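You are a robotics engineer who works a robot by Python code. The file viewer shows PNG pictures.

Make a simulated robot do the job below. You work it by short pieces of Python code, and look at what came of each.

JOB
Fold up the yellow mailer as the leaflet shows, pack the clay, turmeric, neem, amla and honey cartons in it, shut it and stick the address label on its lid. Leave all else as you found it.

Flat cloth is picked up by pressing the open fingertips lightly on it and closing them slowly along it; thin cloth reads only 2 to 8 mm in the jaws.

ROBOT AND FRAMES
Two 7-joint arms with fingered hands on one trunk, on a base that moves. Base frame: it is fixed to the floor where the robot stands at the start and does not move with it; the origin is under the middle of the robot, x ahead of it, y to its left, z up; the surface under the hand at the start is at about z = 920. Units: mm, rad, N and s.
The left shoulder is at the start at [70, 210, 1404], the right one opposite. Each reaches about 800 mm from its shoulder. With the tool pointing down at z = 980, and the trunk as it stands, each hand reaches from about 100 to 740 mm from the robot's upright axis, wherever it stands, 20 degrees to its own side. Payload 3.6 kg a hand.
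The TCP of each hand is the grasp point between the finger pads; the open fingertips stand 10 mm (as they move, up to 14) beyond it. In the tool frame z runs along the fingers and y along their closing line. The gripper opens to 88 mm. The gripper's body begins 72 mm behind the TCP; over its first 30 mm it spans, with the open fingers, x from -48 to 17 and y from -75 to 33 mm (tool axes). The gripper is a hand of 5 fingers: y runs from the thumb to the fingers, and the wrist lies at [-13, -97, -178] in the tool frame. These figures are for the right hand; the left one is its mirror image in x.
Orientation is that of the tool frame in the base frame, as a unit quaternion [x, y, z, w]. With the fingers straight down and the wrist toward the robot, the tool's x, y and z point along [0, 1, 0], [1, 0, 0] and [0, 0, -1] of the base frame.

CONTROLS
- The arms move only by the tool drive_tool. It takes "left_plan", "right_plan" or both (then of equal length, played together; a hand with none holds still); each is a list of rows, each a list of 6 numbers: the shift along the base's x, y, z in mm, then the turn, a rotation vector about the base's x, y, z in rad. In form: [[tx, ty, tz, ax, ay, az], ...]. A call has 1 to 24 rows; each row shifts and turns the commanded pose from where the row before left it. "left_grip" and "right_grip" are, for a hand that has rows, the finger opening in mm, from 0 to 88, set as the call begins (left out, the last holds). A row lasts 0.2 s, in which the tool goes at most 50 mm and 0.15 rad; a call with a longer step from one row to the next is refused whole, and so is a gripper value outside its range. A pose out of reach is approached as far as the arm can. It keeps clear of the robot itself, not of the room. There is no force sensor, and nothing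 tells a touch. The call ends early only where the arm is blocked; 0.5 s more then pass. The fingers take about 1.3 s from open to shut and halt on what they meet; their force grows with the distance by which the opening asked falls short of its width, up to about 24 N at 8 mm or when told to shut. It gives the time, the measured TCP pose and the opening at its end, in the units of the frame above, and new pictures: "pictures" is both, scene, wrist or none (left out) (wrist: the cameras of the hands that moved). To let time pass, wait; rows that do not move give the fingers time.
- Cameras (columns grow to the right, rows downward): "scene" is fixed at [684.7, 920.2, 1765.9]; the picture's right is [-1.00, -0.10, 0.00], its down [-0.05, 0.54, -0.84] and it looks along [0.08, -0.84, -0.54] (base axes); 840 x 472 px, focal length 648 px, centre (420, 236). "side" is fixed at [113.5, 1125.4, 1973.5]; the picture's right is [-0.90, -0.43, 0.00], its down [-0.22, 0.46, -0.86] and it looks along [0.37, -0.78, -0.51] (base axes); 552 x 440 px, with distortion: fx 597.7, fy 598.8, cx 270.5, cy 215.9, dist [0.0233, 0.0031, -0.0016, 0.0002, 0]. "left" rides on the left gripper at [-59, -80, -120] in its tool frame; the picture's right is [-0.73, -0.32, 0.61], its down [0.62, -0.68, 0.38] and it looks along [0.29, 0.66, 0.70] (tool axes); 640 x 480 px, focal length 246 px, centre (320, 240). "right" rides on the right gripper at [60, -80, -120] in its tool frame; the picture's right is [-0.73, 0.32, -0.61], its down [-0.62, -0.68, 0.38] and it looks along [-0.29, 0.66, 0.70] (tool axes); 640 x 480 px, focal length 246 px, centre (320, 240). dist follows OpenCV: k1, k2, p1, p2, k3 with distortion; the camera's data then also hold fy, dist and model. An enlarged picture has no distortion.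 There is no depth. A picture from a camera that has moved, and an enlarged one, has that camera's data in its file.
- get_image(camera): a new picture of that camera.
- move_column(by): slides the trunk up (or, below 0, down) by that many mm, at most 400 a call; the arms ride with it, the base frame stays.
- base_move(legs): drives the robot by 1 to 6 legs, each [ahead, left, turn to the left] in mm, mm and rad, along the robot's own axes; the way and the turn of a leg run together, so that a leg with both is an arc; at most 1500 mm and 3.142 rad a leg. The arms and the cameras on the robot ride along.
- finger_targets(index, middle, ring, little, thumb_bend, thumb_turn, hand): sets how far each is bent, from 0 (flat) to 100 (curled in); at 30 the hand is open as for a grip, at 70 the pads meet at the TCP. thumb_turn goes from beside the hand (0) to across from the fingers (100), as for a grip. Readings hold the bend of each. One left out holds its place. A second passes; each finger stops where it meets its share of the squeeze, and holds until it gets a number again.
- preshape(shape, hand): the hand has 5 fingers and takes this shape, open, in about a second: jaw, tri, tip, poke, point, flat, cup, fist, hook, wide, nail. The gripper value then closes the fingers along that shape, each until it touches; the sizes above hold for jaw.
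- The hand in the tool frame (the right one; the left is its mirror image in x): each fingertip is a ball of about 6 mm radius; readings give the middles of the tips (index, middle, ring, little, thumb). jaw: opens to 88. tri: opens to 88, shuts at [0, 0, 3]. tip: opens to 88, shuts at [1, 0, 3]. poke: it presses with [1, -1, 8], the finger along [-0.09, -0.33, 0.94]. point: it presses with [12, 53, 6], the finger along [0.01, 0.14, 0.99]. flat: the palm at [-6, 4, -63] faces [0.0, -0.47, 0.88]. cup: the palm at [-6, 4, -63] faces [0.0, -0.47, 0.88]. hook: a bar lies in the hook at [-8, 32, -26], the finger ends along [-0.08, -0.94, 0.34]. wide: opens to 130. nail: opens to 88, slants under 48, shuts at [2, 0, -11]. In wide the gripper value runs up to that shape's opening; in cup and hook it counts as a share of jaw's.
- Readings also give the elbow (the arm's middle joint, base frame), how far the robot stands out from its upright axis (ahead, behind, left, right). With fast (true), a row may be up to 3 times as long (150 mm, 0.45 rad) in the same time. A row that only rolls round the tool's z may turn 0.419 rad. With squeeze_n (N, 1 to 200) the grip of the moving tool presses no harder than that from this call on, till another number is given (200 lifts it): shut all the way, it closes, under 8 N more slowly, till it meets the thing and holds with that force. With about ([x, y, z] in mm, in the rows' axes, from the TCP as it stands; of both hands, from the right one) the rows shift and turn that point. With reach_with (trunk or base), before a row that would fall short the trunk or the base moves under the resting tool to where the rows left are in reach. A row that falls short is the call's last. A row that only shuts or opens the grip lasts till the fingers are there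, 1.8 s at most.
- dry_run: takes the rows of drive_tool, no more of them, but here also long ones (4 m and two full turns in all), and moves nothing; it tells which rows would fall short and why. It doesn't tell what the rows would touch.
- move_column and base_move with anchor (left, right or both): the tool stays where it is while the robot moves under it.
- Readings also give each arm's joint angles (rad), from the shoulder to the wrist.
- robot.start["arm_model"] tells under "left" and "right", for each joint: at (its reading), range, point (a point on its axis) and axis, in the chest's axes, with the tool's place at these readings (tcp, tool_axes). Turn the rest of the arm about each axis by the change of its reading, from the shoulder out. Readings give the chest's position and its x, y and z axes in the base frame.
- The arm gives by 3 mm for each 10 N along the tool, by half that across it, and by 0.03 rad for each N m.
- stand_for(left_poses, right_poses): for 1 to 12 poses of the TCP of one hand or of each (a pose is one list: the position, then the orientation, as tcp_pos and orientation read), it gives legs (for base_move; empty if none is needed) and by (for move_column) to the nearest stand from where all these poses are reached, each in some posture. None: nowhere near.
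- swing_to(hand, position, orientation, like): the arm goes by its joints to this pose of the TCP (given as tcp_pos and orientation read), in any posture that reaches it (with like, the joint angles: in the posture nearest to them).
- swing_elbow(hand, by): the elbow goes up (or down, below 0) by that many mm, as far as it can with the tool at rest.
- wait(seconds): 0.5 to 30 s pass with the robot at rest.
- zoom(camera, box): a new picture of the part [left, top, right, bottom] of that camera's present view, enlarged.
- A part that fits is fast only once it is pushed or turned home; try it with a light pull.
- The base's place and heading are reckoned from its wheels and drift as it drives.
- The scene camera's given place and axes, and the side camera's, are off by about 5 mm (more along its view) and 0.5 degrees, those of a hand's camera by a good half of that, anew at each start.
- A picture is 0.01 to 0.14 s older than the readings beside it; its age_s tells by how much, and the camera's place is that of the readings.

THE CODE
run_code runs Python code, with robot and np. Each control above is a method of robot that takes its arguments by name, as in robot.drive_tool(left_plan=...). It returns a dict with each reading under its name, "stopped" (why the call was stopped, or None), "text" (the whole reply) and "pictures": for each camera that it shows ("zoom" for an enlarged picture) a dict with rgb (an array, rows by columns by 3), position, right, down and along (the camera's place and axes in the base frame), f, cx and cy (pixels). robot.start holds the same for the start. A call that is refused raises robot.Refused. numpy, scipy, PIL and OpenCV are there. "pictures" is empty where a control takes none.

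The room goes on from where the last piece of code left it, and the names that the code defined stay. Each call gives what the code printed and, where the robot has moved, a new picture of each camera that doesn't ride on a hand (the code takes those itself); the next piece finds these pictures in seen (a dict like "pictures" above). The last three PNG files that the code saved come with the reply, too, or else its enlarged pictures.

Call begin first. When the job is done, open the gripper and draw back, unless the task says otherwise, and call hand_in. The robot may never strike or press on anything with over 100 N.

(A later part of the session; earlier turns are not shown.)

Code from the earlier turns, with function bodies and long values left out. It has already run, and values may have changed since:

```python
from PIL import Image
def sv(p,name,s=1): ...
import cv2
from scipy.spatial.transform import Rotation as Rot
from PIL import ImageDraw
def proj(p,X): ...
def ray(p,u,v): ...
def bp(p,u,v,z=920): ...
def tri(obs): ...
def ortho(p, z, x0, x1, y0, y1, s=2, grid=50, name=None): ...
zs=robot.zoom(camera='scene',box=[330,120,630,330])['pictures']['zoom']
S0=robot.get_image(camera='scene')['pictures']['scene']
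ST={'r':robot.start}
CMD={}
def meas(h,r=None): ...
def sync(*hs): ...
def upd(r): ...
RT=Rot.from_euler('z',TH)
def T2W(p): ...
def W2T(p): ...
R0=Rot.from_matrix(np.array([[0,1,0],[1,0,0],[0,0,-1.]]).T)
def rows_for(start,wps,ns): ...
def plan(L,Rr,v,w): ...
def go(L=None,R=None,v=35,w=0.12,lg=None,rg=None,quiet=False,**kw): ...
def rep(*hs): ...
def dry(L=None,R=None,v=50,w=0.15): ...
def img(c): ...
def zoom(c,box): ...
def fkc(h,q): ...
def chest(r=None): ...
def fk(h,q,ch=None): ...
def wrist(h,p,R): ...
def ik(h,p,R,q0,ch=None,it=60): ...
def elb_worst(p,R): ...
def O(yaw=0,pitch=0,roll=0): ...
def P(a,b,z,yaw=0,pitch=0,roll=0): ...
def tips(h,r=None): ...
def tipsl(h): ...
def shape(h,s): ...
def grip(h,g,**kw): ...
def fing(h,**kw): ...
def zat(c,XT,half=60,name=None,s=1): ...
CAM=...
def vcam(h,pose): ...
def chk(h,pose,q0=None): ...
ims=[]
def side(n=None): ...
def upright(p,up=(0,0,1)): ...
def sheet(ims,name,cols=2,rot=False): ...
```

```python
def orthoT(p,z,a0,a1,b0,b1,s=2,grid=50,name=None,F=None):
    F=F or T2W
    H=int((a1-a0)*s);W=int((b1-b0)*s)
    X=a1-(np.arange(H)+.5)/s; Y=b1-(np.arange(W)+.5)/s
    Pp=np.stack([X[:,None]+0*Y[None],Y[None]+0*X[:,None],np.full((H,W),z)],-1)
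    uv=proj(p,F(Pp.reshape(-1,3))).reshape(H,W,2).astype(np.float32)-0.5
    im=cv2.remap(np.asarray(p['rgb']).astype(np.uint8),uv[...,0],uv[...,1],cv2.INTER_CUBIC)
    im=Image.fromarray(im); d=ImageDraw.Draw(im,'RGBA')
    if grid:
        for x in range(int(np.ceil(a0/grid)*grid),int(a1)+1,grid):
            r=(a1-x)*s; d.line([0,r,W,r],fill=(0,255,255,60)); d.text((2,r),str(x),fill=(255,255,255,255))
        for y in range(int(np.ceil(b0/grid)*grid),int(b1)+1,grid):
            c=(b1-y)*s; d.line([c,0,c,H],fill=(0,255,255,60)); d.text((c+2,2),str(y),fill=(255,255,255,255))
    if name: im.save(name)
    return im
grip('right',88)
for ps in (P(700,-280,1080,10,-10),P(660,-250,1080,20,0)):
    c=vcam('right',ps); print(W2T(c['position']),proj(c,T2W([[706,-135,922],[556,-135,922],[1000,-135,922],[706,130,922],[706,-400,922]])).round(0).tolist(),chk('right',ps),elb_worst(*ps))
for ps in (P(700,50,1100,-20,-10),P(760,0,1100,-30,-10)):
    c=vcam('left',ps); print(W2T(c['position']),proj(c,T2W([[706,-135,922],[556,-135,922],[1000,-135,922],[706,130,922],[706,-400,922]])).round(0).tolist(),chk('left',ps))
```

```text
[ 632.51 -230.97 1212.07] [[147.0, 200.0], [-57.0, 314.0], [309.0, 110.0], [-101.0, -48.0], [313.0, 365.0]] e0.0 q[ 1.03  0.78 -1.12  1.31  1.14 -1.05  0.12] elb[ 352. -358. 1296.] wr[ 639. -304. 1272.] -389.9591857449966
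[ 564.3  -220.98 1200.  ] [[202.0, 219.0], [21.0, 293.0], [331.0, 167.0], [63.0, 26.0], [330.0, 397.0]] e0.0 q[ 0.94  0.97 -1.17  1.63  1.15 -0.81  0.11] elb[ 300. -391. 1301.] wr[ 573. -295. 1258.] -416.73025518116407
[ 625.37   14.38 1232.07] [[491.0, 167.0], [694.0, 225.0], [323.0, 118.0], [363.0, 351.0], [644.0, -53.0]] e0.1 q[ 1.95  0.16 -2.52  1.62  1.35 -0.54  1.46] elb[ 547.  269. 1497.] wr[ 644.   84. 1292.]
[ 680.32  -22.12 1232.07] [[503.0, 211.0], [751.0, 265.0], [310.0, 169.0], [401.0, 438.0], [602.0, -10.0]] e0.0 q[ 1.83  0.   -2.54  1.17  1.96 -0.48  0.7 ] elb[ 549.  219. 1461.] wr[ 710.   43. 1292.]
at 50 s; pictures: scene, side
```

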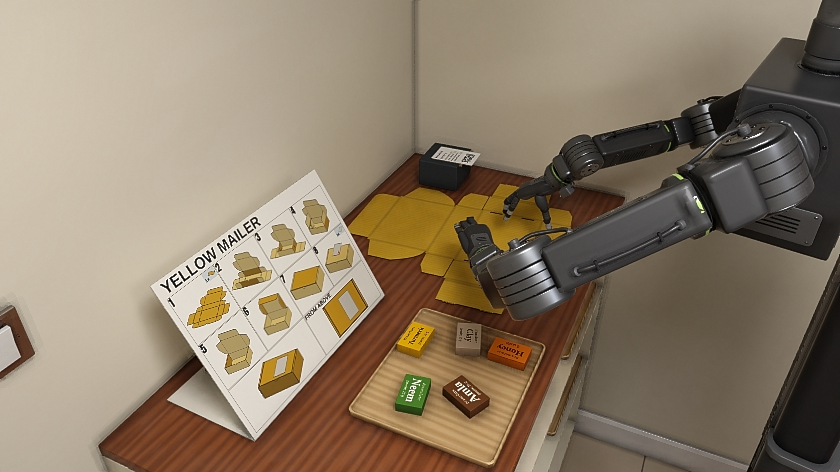

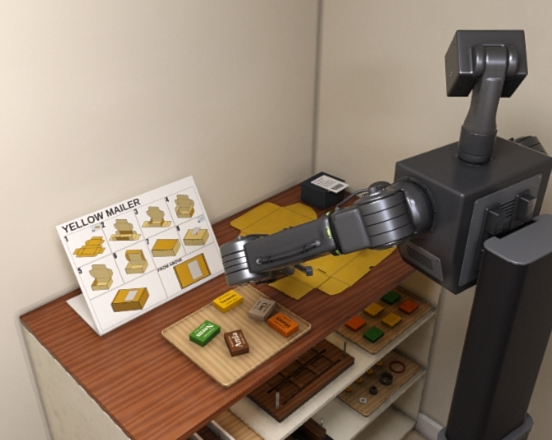

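```python
V=[]
def view(h):
    p=img(h); p['h']=h; V.append(p); return p
go(R=P(660,-230,1040,0,0)); view('right')
go(R=P(760,-250,1020,0,0)); view('right')
go(R=P(640,-260,1000,-10,0)); view('right')
go(L=P(700,60,1080,-20,0)); view('left')
go(L=P(760,20,1050,-25,0)); view('left')
go(L=P(660,110,1040,0,0)); view('left')
go(L=P(640,20,1010,-10,0)); view('left')
sheet([orthoT(p,922,480,1100,-450,200,1) for p in V[:3]],'a.png')
sheet([orthoT(p,922,480,1100,-450,200,1) for p in V[3:]],'b.png')
```

```text
R t51 T [ 659.4 -232.2 1038.2] err [-0.6 -2.2 -1.8] rot [0.2 0.  0. ] g 82.1 elbT [ 296. -370. 1261.] q [ 0.76  0.87 -1.07  1.69  0.67 -0.94  0.69]
R t52 T [ 760.6 -250.1 1017.9] err [ 0.6 -0.1 -2.1] rot [0.1 0.2 0. ] g 82.1 elbT [ 377. -309. 1258.] q [ 0.94  0.57 -1.08  1.08  0.85 -0.8   0.34]
R t54 T [ 640.2 -261.8  999.6] err [ 0.2 -1.8 -0.4] rot [ 0.4 -0.3 -0.1] g 82.1 elbT [ 278. -375. 1247.] q [ 0.66  0.89 -1.04  1.67  0.52 -0.92  0.89]
L t56 T [ 695.8   57.7 1079.9] err [-4.2 -2.3 -0.1] rot [0.1 0.1 0.3] g 87.8 elbT [ 553.  343. 1416.] q [ 1.68  0.44 -2.19  1.77  0.76 -0.86  1.62]
L t58 T [ 759.2   19.4 1051. ] err [-0.8 -0.6  1. ] rot [-0.  -0.2  0. ] g 87.8 elbT [ 559.  293. 1387.] q [ 1.56  0.28 -2.14  1.35  0.92 -0.66  1.32]
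L t59 T [ 657.7  109.3 1039.6] err [-2.3 -0.7 -0.4] rot [-0.1 -0.1  0. ] g 87.8 elbT [ 547.  370. 1374.] q [ 1.52  0.53 -2.14  1.91  0.59 -1.19  1.97]
L t60 T [ 637.7   18.6 1009.8] err [-2.3 -1.4 -0.2] rot [0.2 0.  0.3] g 87.8 elbT [ 553.  294. 1345.] q [ 1.43  0.28 -2.12  1.73  0.58 -1.14  1.92]
at 60 s; pictures: scene, side, a.png, b.png
```

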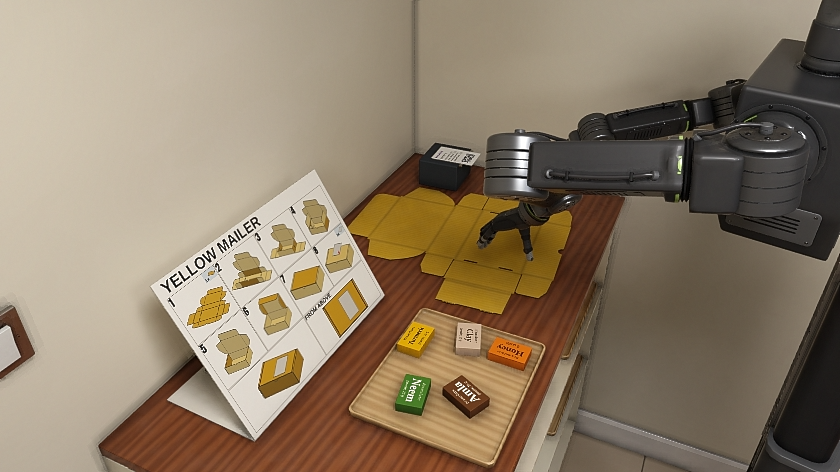

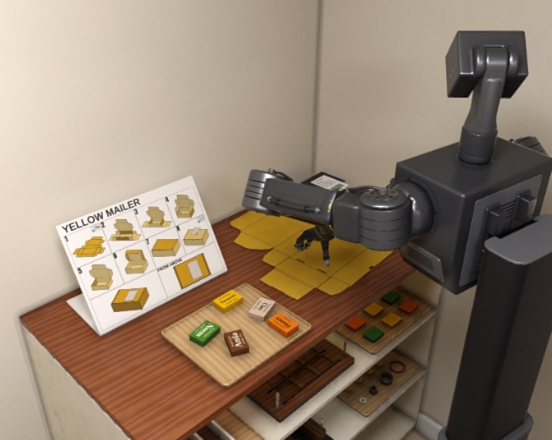

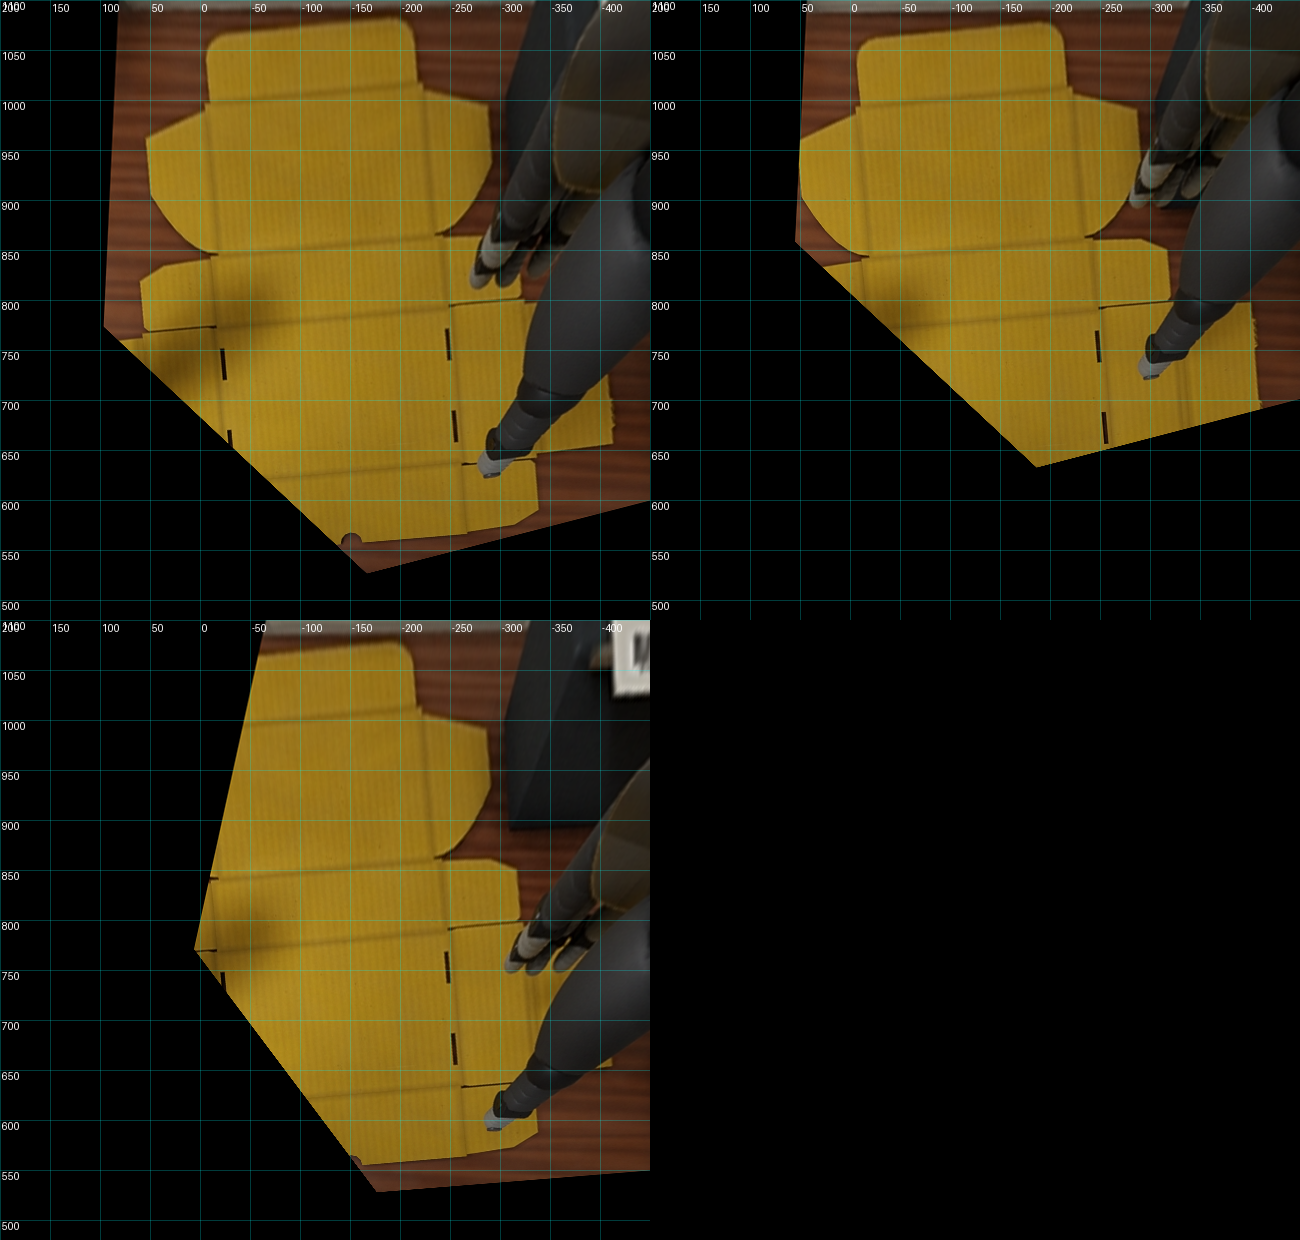

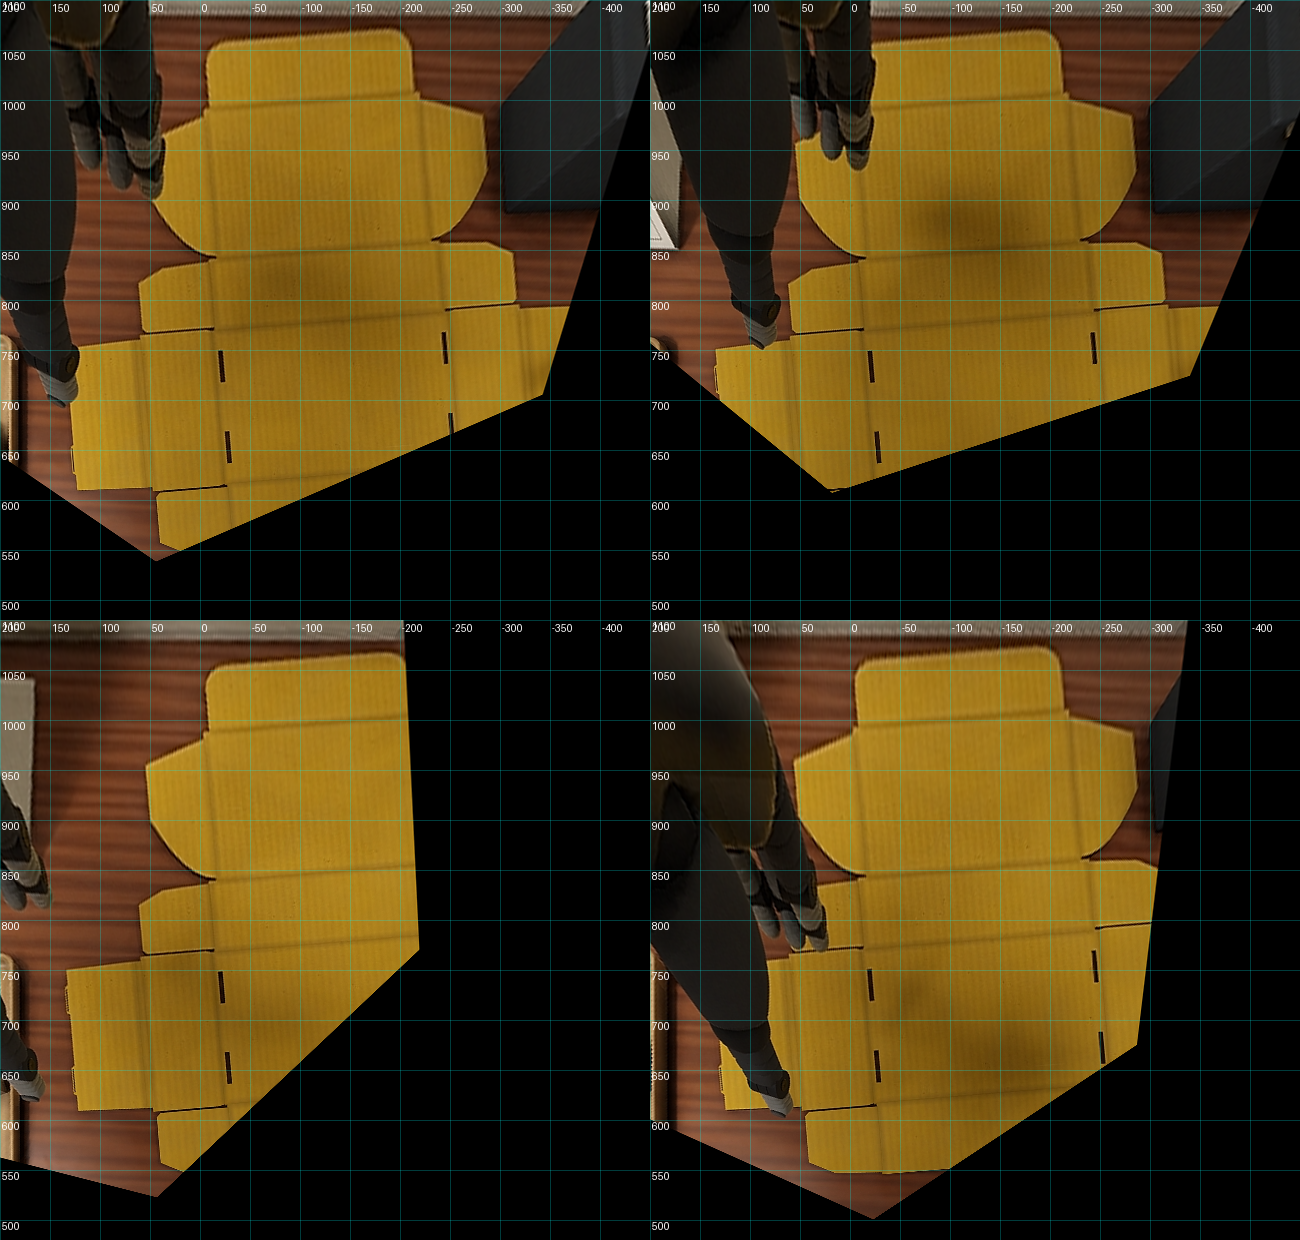

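```python
from scipy.optimize import least_squares
zs2=zoom('scene',[330,150,630,330]); zs['h']='scene'; 
feats=[(750,-21),(719,-23),(668,-27),(637,-29),(768,-244),(737,-246),(687,-251),(656,-253),(614,-27),(771,-14),(790,-245),(634,-261),(843,-15),(861,-232),(818,61),(831,38),(608,48),(765,60),(985,-284),(848,-313),(795,-318),(957,56),(992,-4),(1005,-218),(610,123),(752,134),(560,41),(565,-151),(590,-337),(655,-412)]
def patch(p,c,h,z=922,s=3):
    im=np.asarray(orthoT(p,z,c[0]-h,c[0]+h,c[1]-h,c[1]+h,s,0)).astype(np.float32)
    g=im[...,1]+0.3*im[...,0]-im[...,2]
    return cv2.GaussianBlur(g,(0,0),2),im
views=V+[zs]
def inview(p,c,m=12):
    uv=proj(p,T2W([[c[0]+a,c[1]+b,922] for a in(-m,m) for b in (-m,m)])); H,W=p['rgb'].shape[:2]
    return (uv>2).all() and (uv[:,0]<W-2).all() and (uv[:,1]<H-2).all()
obs=[]
for j,c in enumerate(feats):
    best=None
    for ref in range(len(V)):
        if not inview(V[ref],c): continue
        t,_=patch(V[ref],c,10); o=[]
        for i,p in enumerate(views):
            if not inview(p,c): continue
            cc=np.array(c,float)+(np.array([6,-10.]) if p['h']=='scene' else 0)
            g,_=patch(p,cc,22 if p['h']=='scene' else 16); m=cv2.matchTemplate(g,t,cv2.TM_CCOEFF_NORMED)
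            _,mx,_,loc=cv2.minMaxLoc(m); hh=(m.shape[0]-1)/2
            if mx>0.85 and 0<loc[0]<2*hh and 0<loc[1]<2*hh:
                X=[cc[0]-(loc[1]-hh)/3,cc[1]-(loc[0]-hh)/3,922]; o.append((i,j,proj(p,T2W(X))))
        if best is None or len(o)>len(best): best=o
    if best and len(best)>=2: obs+=best
print(len(obs),np.bincount([o[0] for o in obs]))
def corr(p,x):
    B=np.array([p['right'],p['down'],p['along']]).T
    Rn=B@Rot.from_rotvec(x[3:]/1000).as_matrix(); q=dict(p)
    q['position']=np.asarray(p['position'])+B@x[:3]; q['right'],q['down'],q['along']=Rn.T; return q
def basecam(p): return p
S_B=np.array([S0['right'],S0['down'],S0['along']]).T
def corr_fixed(p,x,B0):
    Rw=Rot.from_rotvec(B0@x[3:]/1000); q=dict(p); q['position']=np.asarray(p['position'])+B0@x[:3]
    for k in('right','down','along'): q[k]=Rw.apply(p[k])
    return q
def res(x):
    cl,cr,cs,z=x[:6],x[6:12],x[12:18],x[18]; F=x[19:19+2*len(feats)].reshape(-1,2); E=x[19+2*len(feats):].reshape(-1,6)
    ps=[corr(p,(cl if p['h']=='left' else cr)+E[i]) for i,p in enumerate(V)]+[corr_fixed(zs,cs,S_B)]
    r=[]
    for i,j,uv in obs: r+=list((W2T(bp(ps[i],uv[0],uv[1],z))[:2]-F[j])/0.5)
    return np.r_[r,cl[:3]/2,cl[3:]/4,cr[:3]/2,cr[3:]/4,cs[:3]/8,cs[3:]/10,(z-922)/4,(F-np.array(feats)).ravel()/30,(E/np.array([.5,.5,.5,1.5,1.5,1.5])).ravel()]
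x0=np.r_[np.zeros(18),922,np.array(feats,float).ravel(),np.zeros(6*len(V))]
so=least_squares(res,x0,loss='soft_l1'); x=so.x
print(x[:6],x[6:12],x[12:18],x[18],np.std(so.fun[:2*len(obs)])*.5); print(x[19+2*len(feats):].reshape(-1,6))
CAL={'left':x[:6].copy(),'right':x[6:12].copy(),'scene':x[12:18].copy()}
FE=x[19:19+2*len(feats)].reshape(-1,2); print(FE[:8])
```

```text
142 [20 10 11 22 17 16 20 26]
[ 0.23  0.02  0.38  2.06  1.18 -2.04] [-1.14 -1.52  0.12 -3.66 -7.07  1.8 ] [-1.77 -4.42 -4.16 -9.14  4.45 -1.09] 923.06295283498 0.18745086506694833
[[-0.25  0.45 -0.11 -0.32 -0.46 -0.51]
 [-0.24  0.03 -0.22 -0.06 -0.66  0.24]
 [ 0.59 -0.92  0.4  -0.    0.59  0.51]
 [ 0.14  0.22  0.27 -0.77 -0.21 -0.53]
 [-0.19 -0.09 -0.21  0.37  0.23 -0.57]
 [-0.52 -0.09 -0.34  0.8  -0.36  0.02]
 [ 0.76 -0.03  0.3  -0.12  0.52  0.87]]
[[ 747.44  -19.74]
 [ 716.28  -21.67]
 [ 667.78  -27.45]
 [ 637.06  -29.51]
 [ 764.26 -240.44]
 [ 733.37 -242.51]
 [ 684.44 -247.47]
 [ 653.73 -249.42]]
at 60 s; pictures: 091_zoom.png
```

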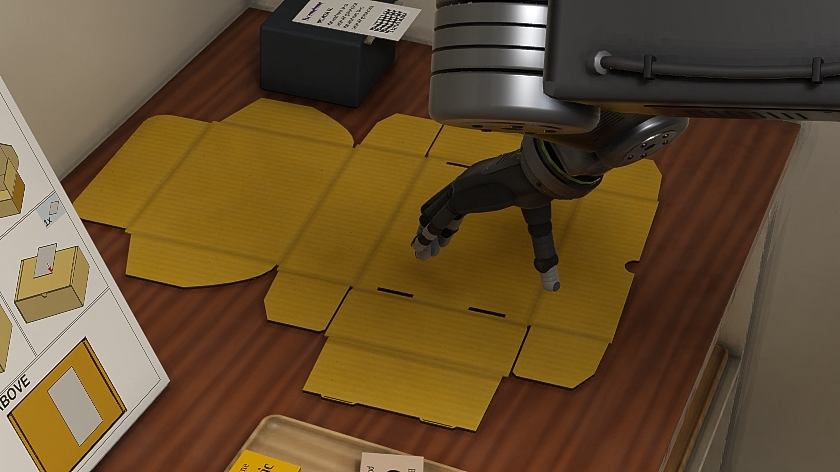

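```python
HB={}
def fixcam(c,p,B=None):
    if c in('left','right'):
        p=corr_fixed(p,CAL[c],B)
    elif c=='scene': p=corr_fixed(p,CAL['scene'],S_B)
    elif c=='side' and 'side' in CAL: p=corr_fixed(p,CAL['side'],SD_B)
    p['h']=c; return p
def handB(c):
    p,R=meas(c); return R.apply(np.array(CAM[c][1:])).T
def img(c):
    p=robot.get_image(camera=c)['pictures'][c]
    return fixcam(c,p,np.array([p['right'],p['down'],p['along']]).T)
def zoom(c,box):
    p=robot.zoom(camera=c,box=[int(x) for x in box])['pictures']['zoom']
    return fixcam(c,p,handB(c) if c in CAM else None)
VC=[corr(p,CAL[p['h']]) for p in V]; zsc=corr_fixed(zs,CAL['scene'],S_B)
BOX={'c':np.array([701.,-135.]),'th':4.4}
def B2T(p):
    p=np.asarray(p,float); q=Rot.from_euler('z',BOX['th'],degrees=True).apply(p); q[...,:2]+=BOX['c']; return q
def T2B(p):
    q=np.array(p,float); q[...,:2]-=BOX['c']; return Rot.from_euler('z',-BOX['th'],degrees=True).apply(q)
def B2W(p): return T2W(B2T(p))
def W2B(p): return T2B(W2T(p))
orthoT(VC[5],923,-170,170,-20,290,3.5,10,'a.png',F=B2W)
orthoT(VC[3],923,60,390,-200,200,3,10,'b.png',F=B2W)
orthoT(VC[2],923,-170,170,-290,20,3.5,10,'c.png',F=B2W)
```

```text
at 60 s; pictures: a.png, b.png, c.png
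```

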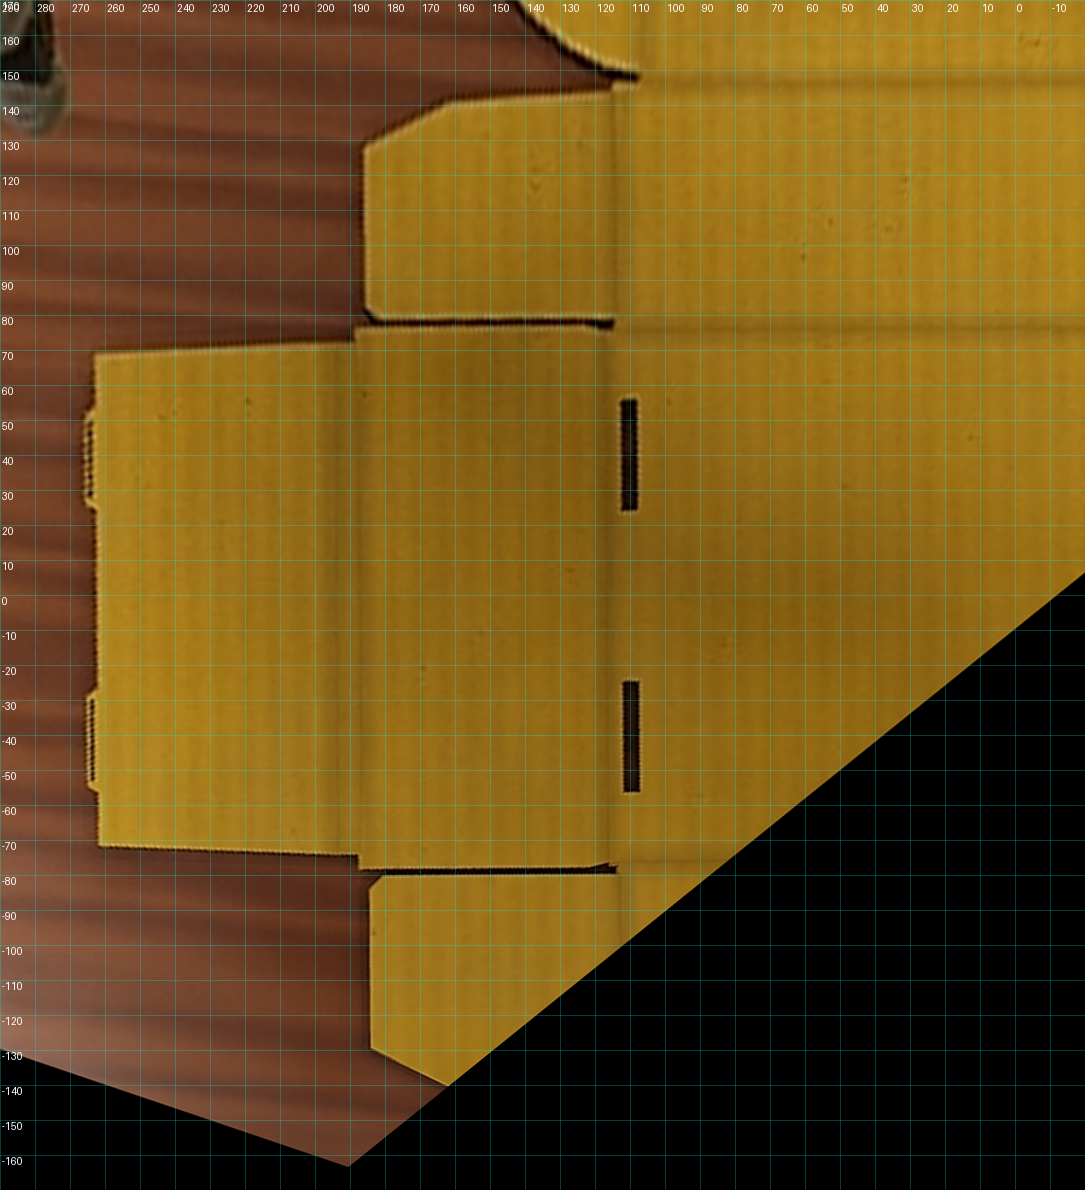

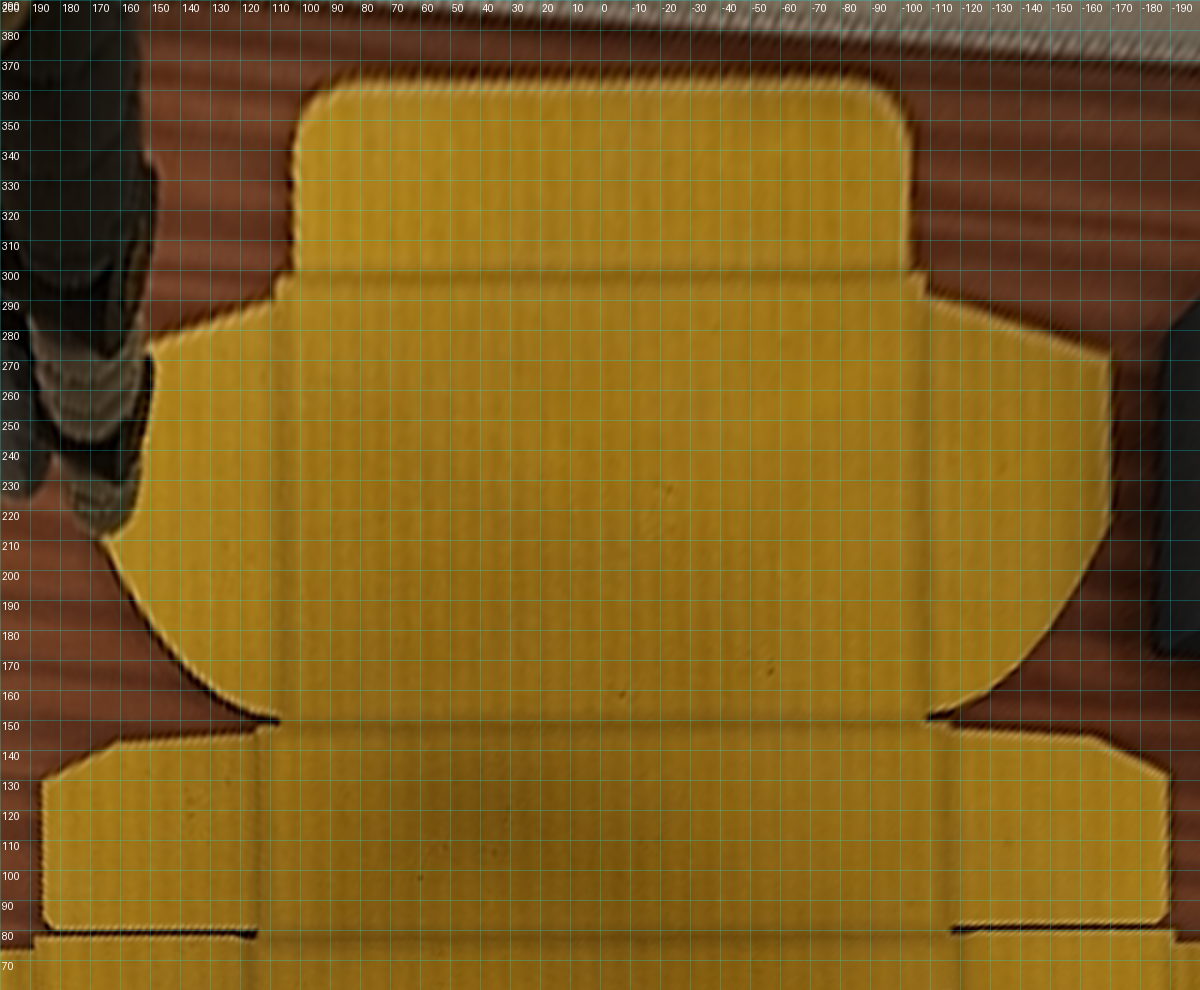

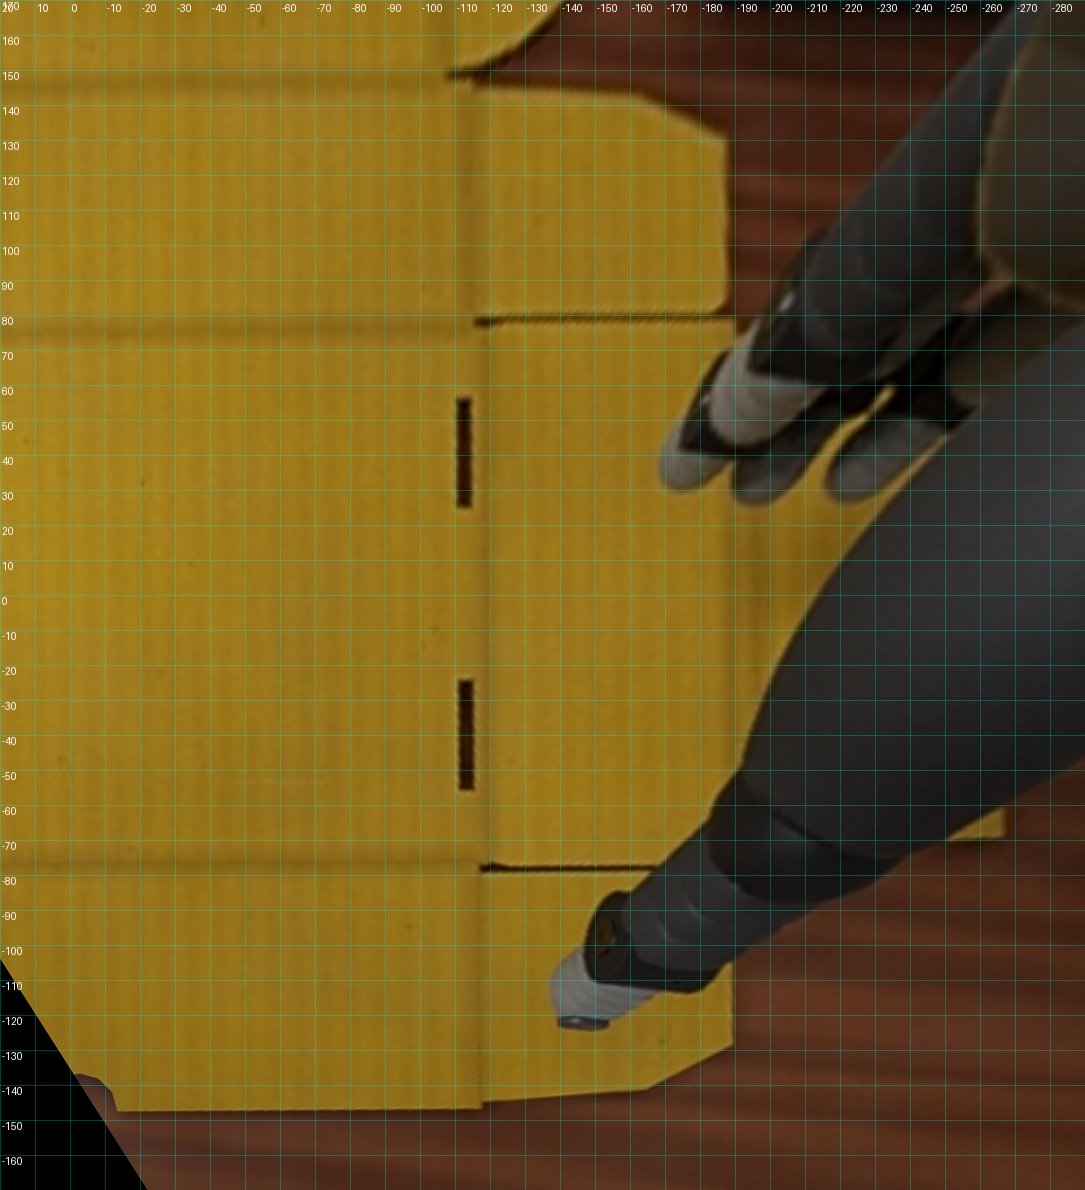

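```python
go(L=P(640,120,1040,-40,20))
go(R=P(660,-130,1000,0,0))
go(L=P(700,90,1030,-60,45))
def handortho(h='right',c='left',x=0):
    p=img(c); hp,hR=meas(h)
    F=lambda X: hp+hR.apply(np.stack([X[:,2],X[:,1],-X[:,0]],-1))
    return orthoT(p,x,-30,170,-130,110,2.2,20,F=F)
I=[]
shape('right','jaw'); grip('right',88); I.append(handortho())
grip('right',0); robot.wait(seconds=1); I.append(handortho())
shape('right','wide'); I.append(handortho()); print('wide',tipsl('right').tolist())
shape('right','flat'); I.append(handortho())
shape('right','point'); I.append(handortho())
shape('right','poke'); I.append(handortho())
shape('right','nail'); grip('right',46); I.append(handortho())
shape('right','hook'); I.append(handortho())
shape('right','fist'); I.append(handortho())
sheet(I,'a.png',3)
```

```text
L t62 T [ 639.   120.1 1038.8] err [-1.   0.1 -1.2] rot [-0.  -0.   0.1] g 87.8 elbT [ 494.  462. 1342.] q [ 1.36  0.87 -2.16  2.03 -0.29 -0.7   1.81]
R t63 T [ 661.3 -129.4 1000.5] err [1.3 0.6 0.5] rot [-0.1  0.1 -0.1] g 82.1 elbT [ 327. -316. 1216.] q [ 0.7   0.63 -1.11  1.67  0.42 -1.06  0.86]
L t65 T [ 696.4   90.9 1029.2] err [-3.6  0.9 -0.8] rot [ 0.   0.3 -0.1] g 87.8 elbT [ 376.  425. 1153.] q [ 0.28  0.6  -0.65  1.5  -0.9   0.39  1.5 ]
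wide [[5.3, 69.6, -12.1], [-9.1, 66.9, -7.9], [-24.7, 66.6, -11.6], [-41.1, 60.3, -25.8], [-0.4, -67.2, -8.9]]
at 83 s; pictures: scene, side, a.png
```

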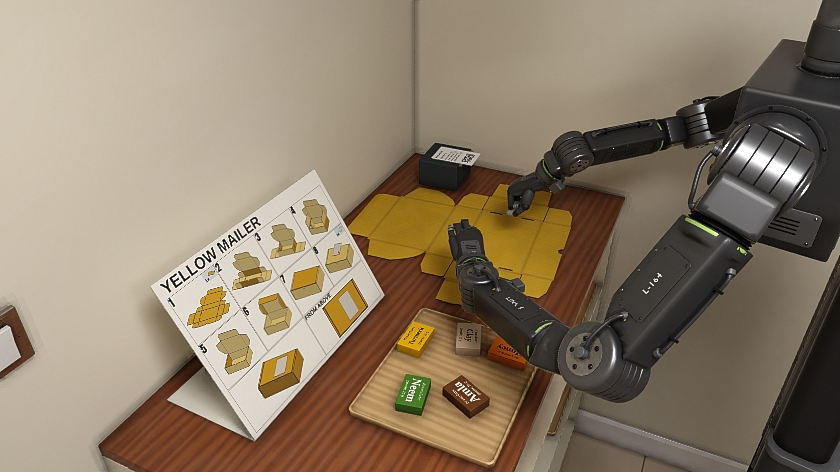

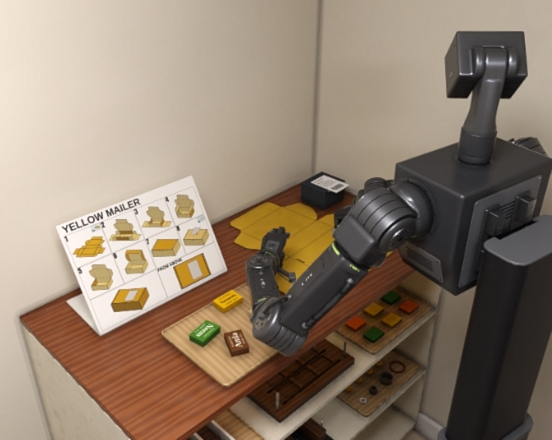

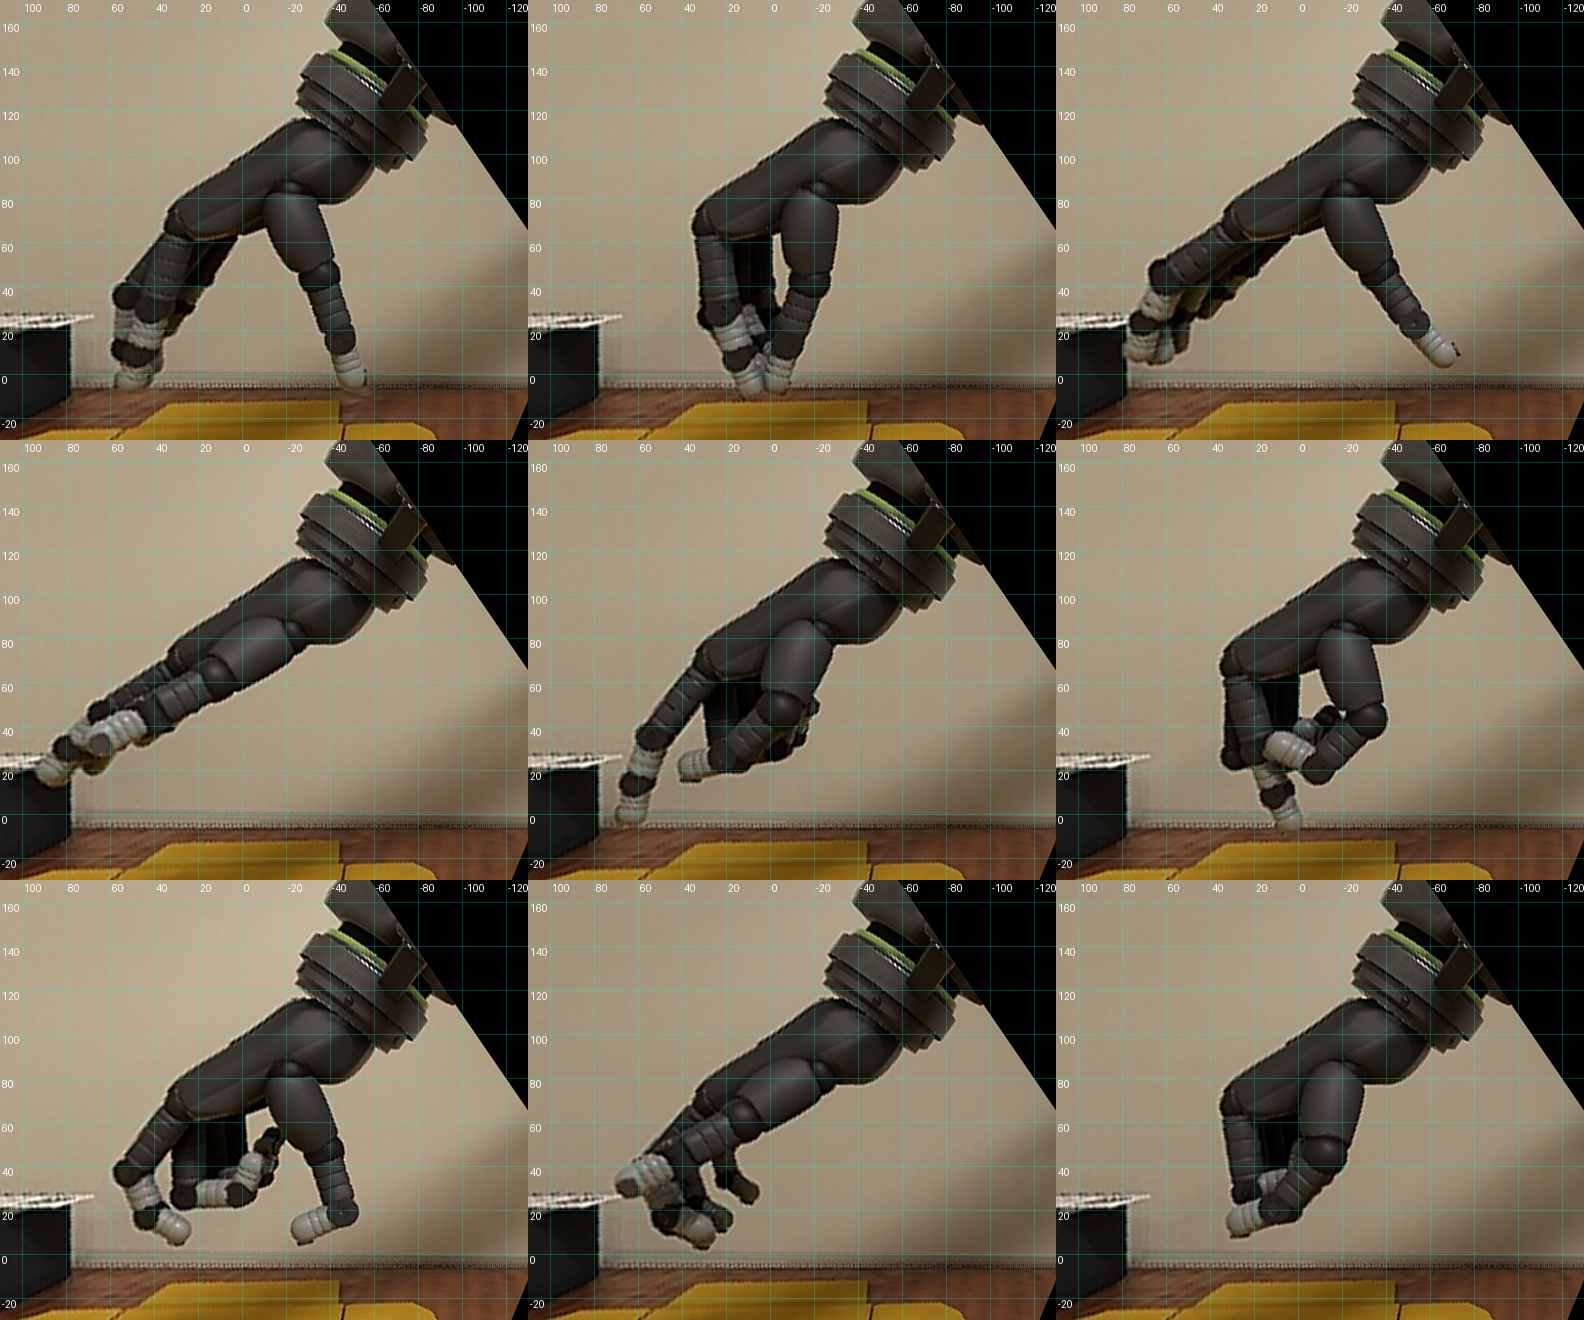

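```python
def PB(u,v,z,yaw=0,pitch=0,roll=0,off=(0,0,0)):
    R=O(yaw+BOX['th'],pitch,roll); return (B2W([u,v,z])-R.apply(np.asarray(off,float)),R)
def tipsB(h): return T2B(tips(h))
def settle(h,pose,n=2,tol=0.7,off=(0,0,0)):
    for i in range(n):
        p,Q=meas(h); e=(pose[0]+pose[1].apply(off))-(p+Q.apply(off))
        if np.linalg.norm(e)<tol: break
        go(**{h[0].upper():(CMD[h][0]+e,CMD[h][1])},quiet=True)
def mv(h,d,**kw):  # relative move in box frame
    return go(**{h[0].upper():(CMD[h][0]+B2W(d)-B2W([0,0,0]),CMD[h][1])},**kw)
shape('right','nail'); grip('right',46)
pl=PB(35,55,990,-80,0); print(chk('left',pl))
pr=PB(-160,-50,960,0,4,off=(1,-29,-11)); print(chk('right',pr),elb_worst(*pr))
dry(L=pl,R=pr)
```

```text
e0.1 q[ 1.25 -0.05 -1.95  0.6  -0.94  0.57  2.31] elb[ 526.  197. 1297.] wr[ 720.   19. 1168.]
e0.0 q[ 0.48  0.93 -1.13  1.82  0.26 -0.73  0.95] elb[ 243. -371. 1228.] wr[ 467. -217. 1122.] -408.442078880106
every row is in reach
left fingertips at the last pose, as now bent (base frame): [[649.0, -372.0, 988.0], [663.0, -374.0, 987.0], [677.0, -376.0, 990.0], [690.0, -375.0, 1006.0], [663.0, -274.0, 989.0]]
right fingertips at the last pose, as now bent (base frame): [[499.0, -389.0, 963.0], [464.0, -387.0, 991.0], [457.0, -399.0, 997.0], [453.0, -409.0, 1002.0], [443.0, -373.0, 960.0]]
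at 86 s; pictures: scene, side
```

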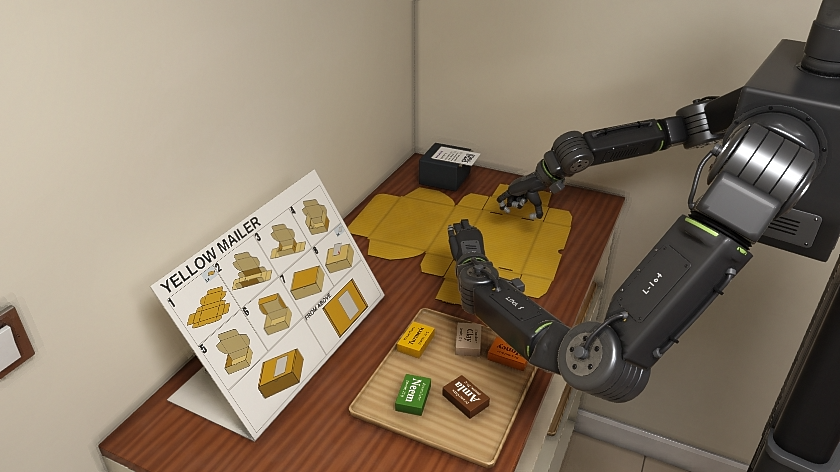

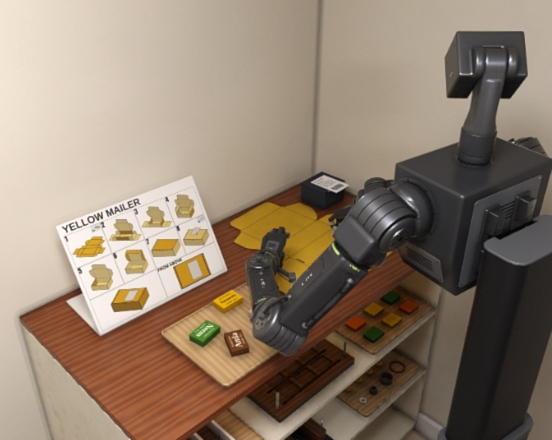

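```python
WR=np.array([-13,-97,-178.])
go(L=P(680,60,1090,-50,15),R=P(660,-200,1080,0,5))
r=upd(robot.move_column(by=-90)); sync(); rep(); print(r['chest position'])
pl=PB(35,55,960,-70,0); print(chk('left',pl))
pr=PB(-160,-50,960,0,4,off=(1,-29,-11)); print(chk('right',pr),elb_worst(*pr))
```

```text
L t88 T [ 676.7   58.7 1089.1] err [-3.3 -1.3 -0.9] rot [0.  0.1 0.1] g 87.8 elbT [ 539.  394. 1421.] q [ 1.71  0.61 -2.32  1.89  0.06 -0.46  1.77]
R t88 T [ 659.  -201.4 1079.7] err [-1.  -1.4 -0.3] rot [ 0.1  0.1 -0.1] g 44.3 elbT [ 298. -372. 1260.] q [ 0.77  0.87 -1.03  1.86  0.57 -1.03  0.8 ]
L t90 T [ 677.7   57.1 1000.3] err [0. 0. 0.] rot [0. 0. 0.] g 87.8 elbT [ 540.  393. 1330.] q [ 1.7   0.61 -2.31  1.89  0.06 -0.46  1.76]
R t90 T [ 659.1 -201.1  990.5] err [0. 0. 0.] rot [0. 0. 0.] g 44.3 elbT [ 298. -374. 1170.] q [ 0.77  0.87 -1.04  1.85  0.57 -1.02  0.81]
[170.5, 32.3, 1316.3]
e0.0 q[ 1.48  0.06 -2.13  0.98  1.96 -0.42 -0.2 ] elb[ 551.  226. 1274.] wr[ 703.   16. 1138.]
e0.0 q[ 0.58  1.04 -1.07  2.06  0.44 -0.92  0.9 ] elb[ 242. -395. 1177.] wr[ 467. -217. 1122.] -408.93218280310936
at 90 s; pictures: scene, side
```

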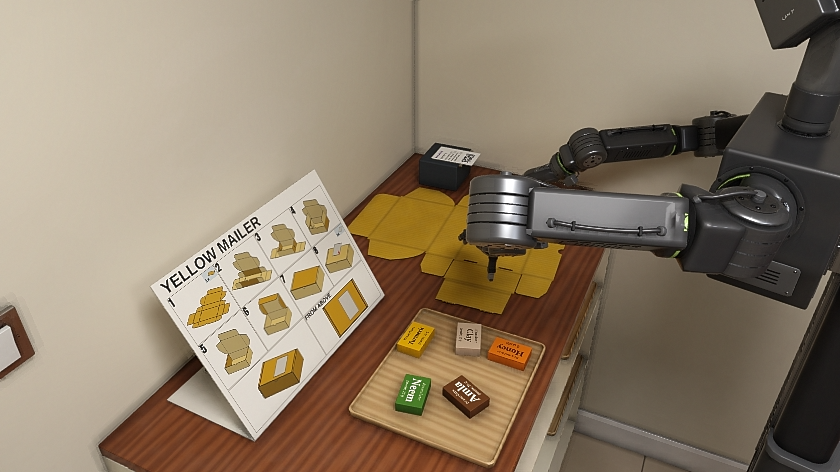

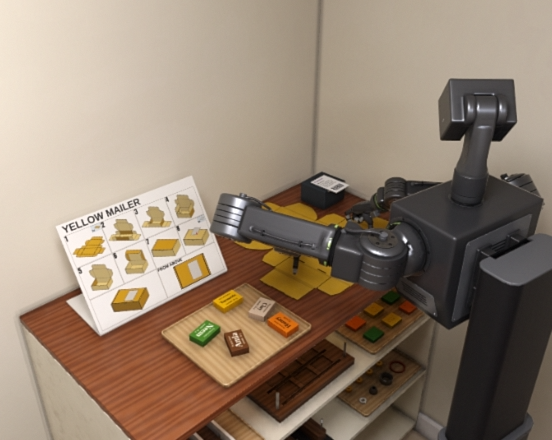

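```python
r=upd(robot.base_move(legs=[[-7,40,0],[0,0,-0.175]])); sync(); rep(); print(r['robot x, y, heading'],W2T(r['chest position']))
go(L=PB(-20,150,1020,-25,0),R=PB(-60,-130,1010,-5,0))
# reference templates of the flat blank in its own frame
REFS=[(VC[3],),(VC[5],),(VC[2],),(VC[0],)]
BOX0=dict(c=BOX['c'].copy(),th=BOX['th'])
def findslots(p,z=922,show=None):
    im=np.asarray(orthoT(p,z,-110,110,-150,150,3,0,F=B2W)).astype(float)
    if show: orthoT(p,z,-170,170,-200,200,2.5,20,show,F=B2W)
    g=cv2.GaussianBlur(im[...,1],(0,0),1); bg=cv2.medianBlur(g.astype(np.uint8),41).astype(float)
    m=((g<0.6*bg)&(bg>50)).astype(np.uint8); n,lab,st,cen=cv2.connectedComponentsWithStats(m); out=[]
    for i in range(1,n):
        ys,xs=np.nonzero(lab==i); 
        if len(ys)<300: continue
        (cx,cy),(w,h),a=cv2.minAreaRect(np.c_[xs,ys].astype(np.float32)); w,h=sorted([w/3,h/3])
        if 26<h<37 and 2.5<w<8: out.append((110-(cy+.5)/3,150-(cx+.5)/3))
    return out
SL=np.array([[40.3,111.3],[-40.3,111.3],[40.3,-111.3],[-40.3,-111.3]])
for p in (VC[3],VC[5],VC[2],VC[0],VC[6]): print('old',np.round(findslots(p,923),1).tolist())
pL=img('left');pR=img('right')
print(np.round(findslots(pL,923,'a.png'),1).tolist(),np.round(findslots(pR,923,'b.png'),1).tolist())
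```

```text
L t92 T [ 664.     9.4 1000.3] err [0. 0. 0.] rot [0. 0. 0.] g 87.8 elbT [ 587.  364. 1331.] q [ 1.7   0.61 -2.31  1.89  0.06 -0.46  1.76]
R t92 T [ 602.3 -241.9  990.1] err [0. 0. 0.] rot [0. 0. 0.] g 44.3 elbT [ 215. -351. 1172.] q [ 0.77  0.87 -1.04  1.85  0.57 -1.02  0.81]
[180.6, 72.8, -0.695] [ 148.79  129.18 1316.1 ]
L t95 T [ 671.    14.3 1021.4] err [1.4 1.3 1.4] rot [ 0.3  0.2 -0.2] g 87.8 elbT [ 589.  316. 1343.] q [ 1.72  0.46 -2.14  1.86  0.81 -1.04  1.74]
R t95 T [ 649.  -271.3 1010.3] err [-2.1 -2.1  0.3] rot [-0.  -0.3 -0.3] g 44.3 elbT [ 262. -346. 1190.] q [ 0.96  0.78 -1.06  1.55  0.91 -0.99  0.39]
old [[78.6, 132.0], [42.3, -114.0], [40.8, 109.8], [-40.0, 109.3], [-78.0, 131.7]]
old [[77.3, 132.2], [40.0, 110.1], [-40.5, 109.6], [-78.2, 131.8]]
old [[40.7, -112.5], [-40.0, -113.2]]
old [[79.2, 132.2], [43.0, -113.3], [41.7, 110.5], [-38.0, -113.8]]
old [[82.0, -133.3], [79.7, 132.3], [43.7, -114.0], [41.7, 110.7], [-37.7, -114.3], [-39.3, 110.0], [-77.3, 131.8]]
[[83.7, -132.7], [80.2, 132.3], [45.3, -112.6], [43.0, 110.8], [-35.7, -113.1], [-38.0, 110.2], [-76.2, 132.0]] [[79.5, 132.8], [44.3, -111.7], [41.8, 112.0], [-37.0, -112.5], [-74.8, -133.2]]
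at 95 s; pictures: scene, side, a.png, b.png
```

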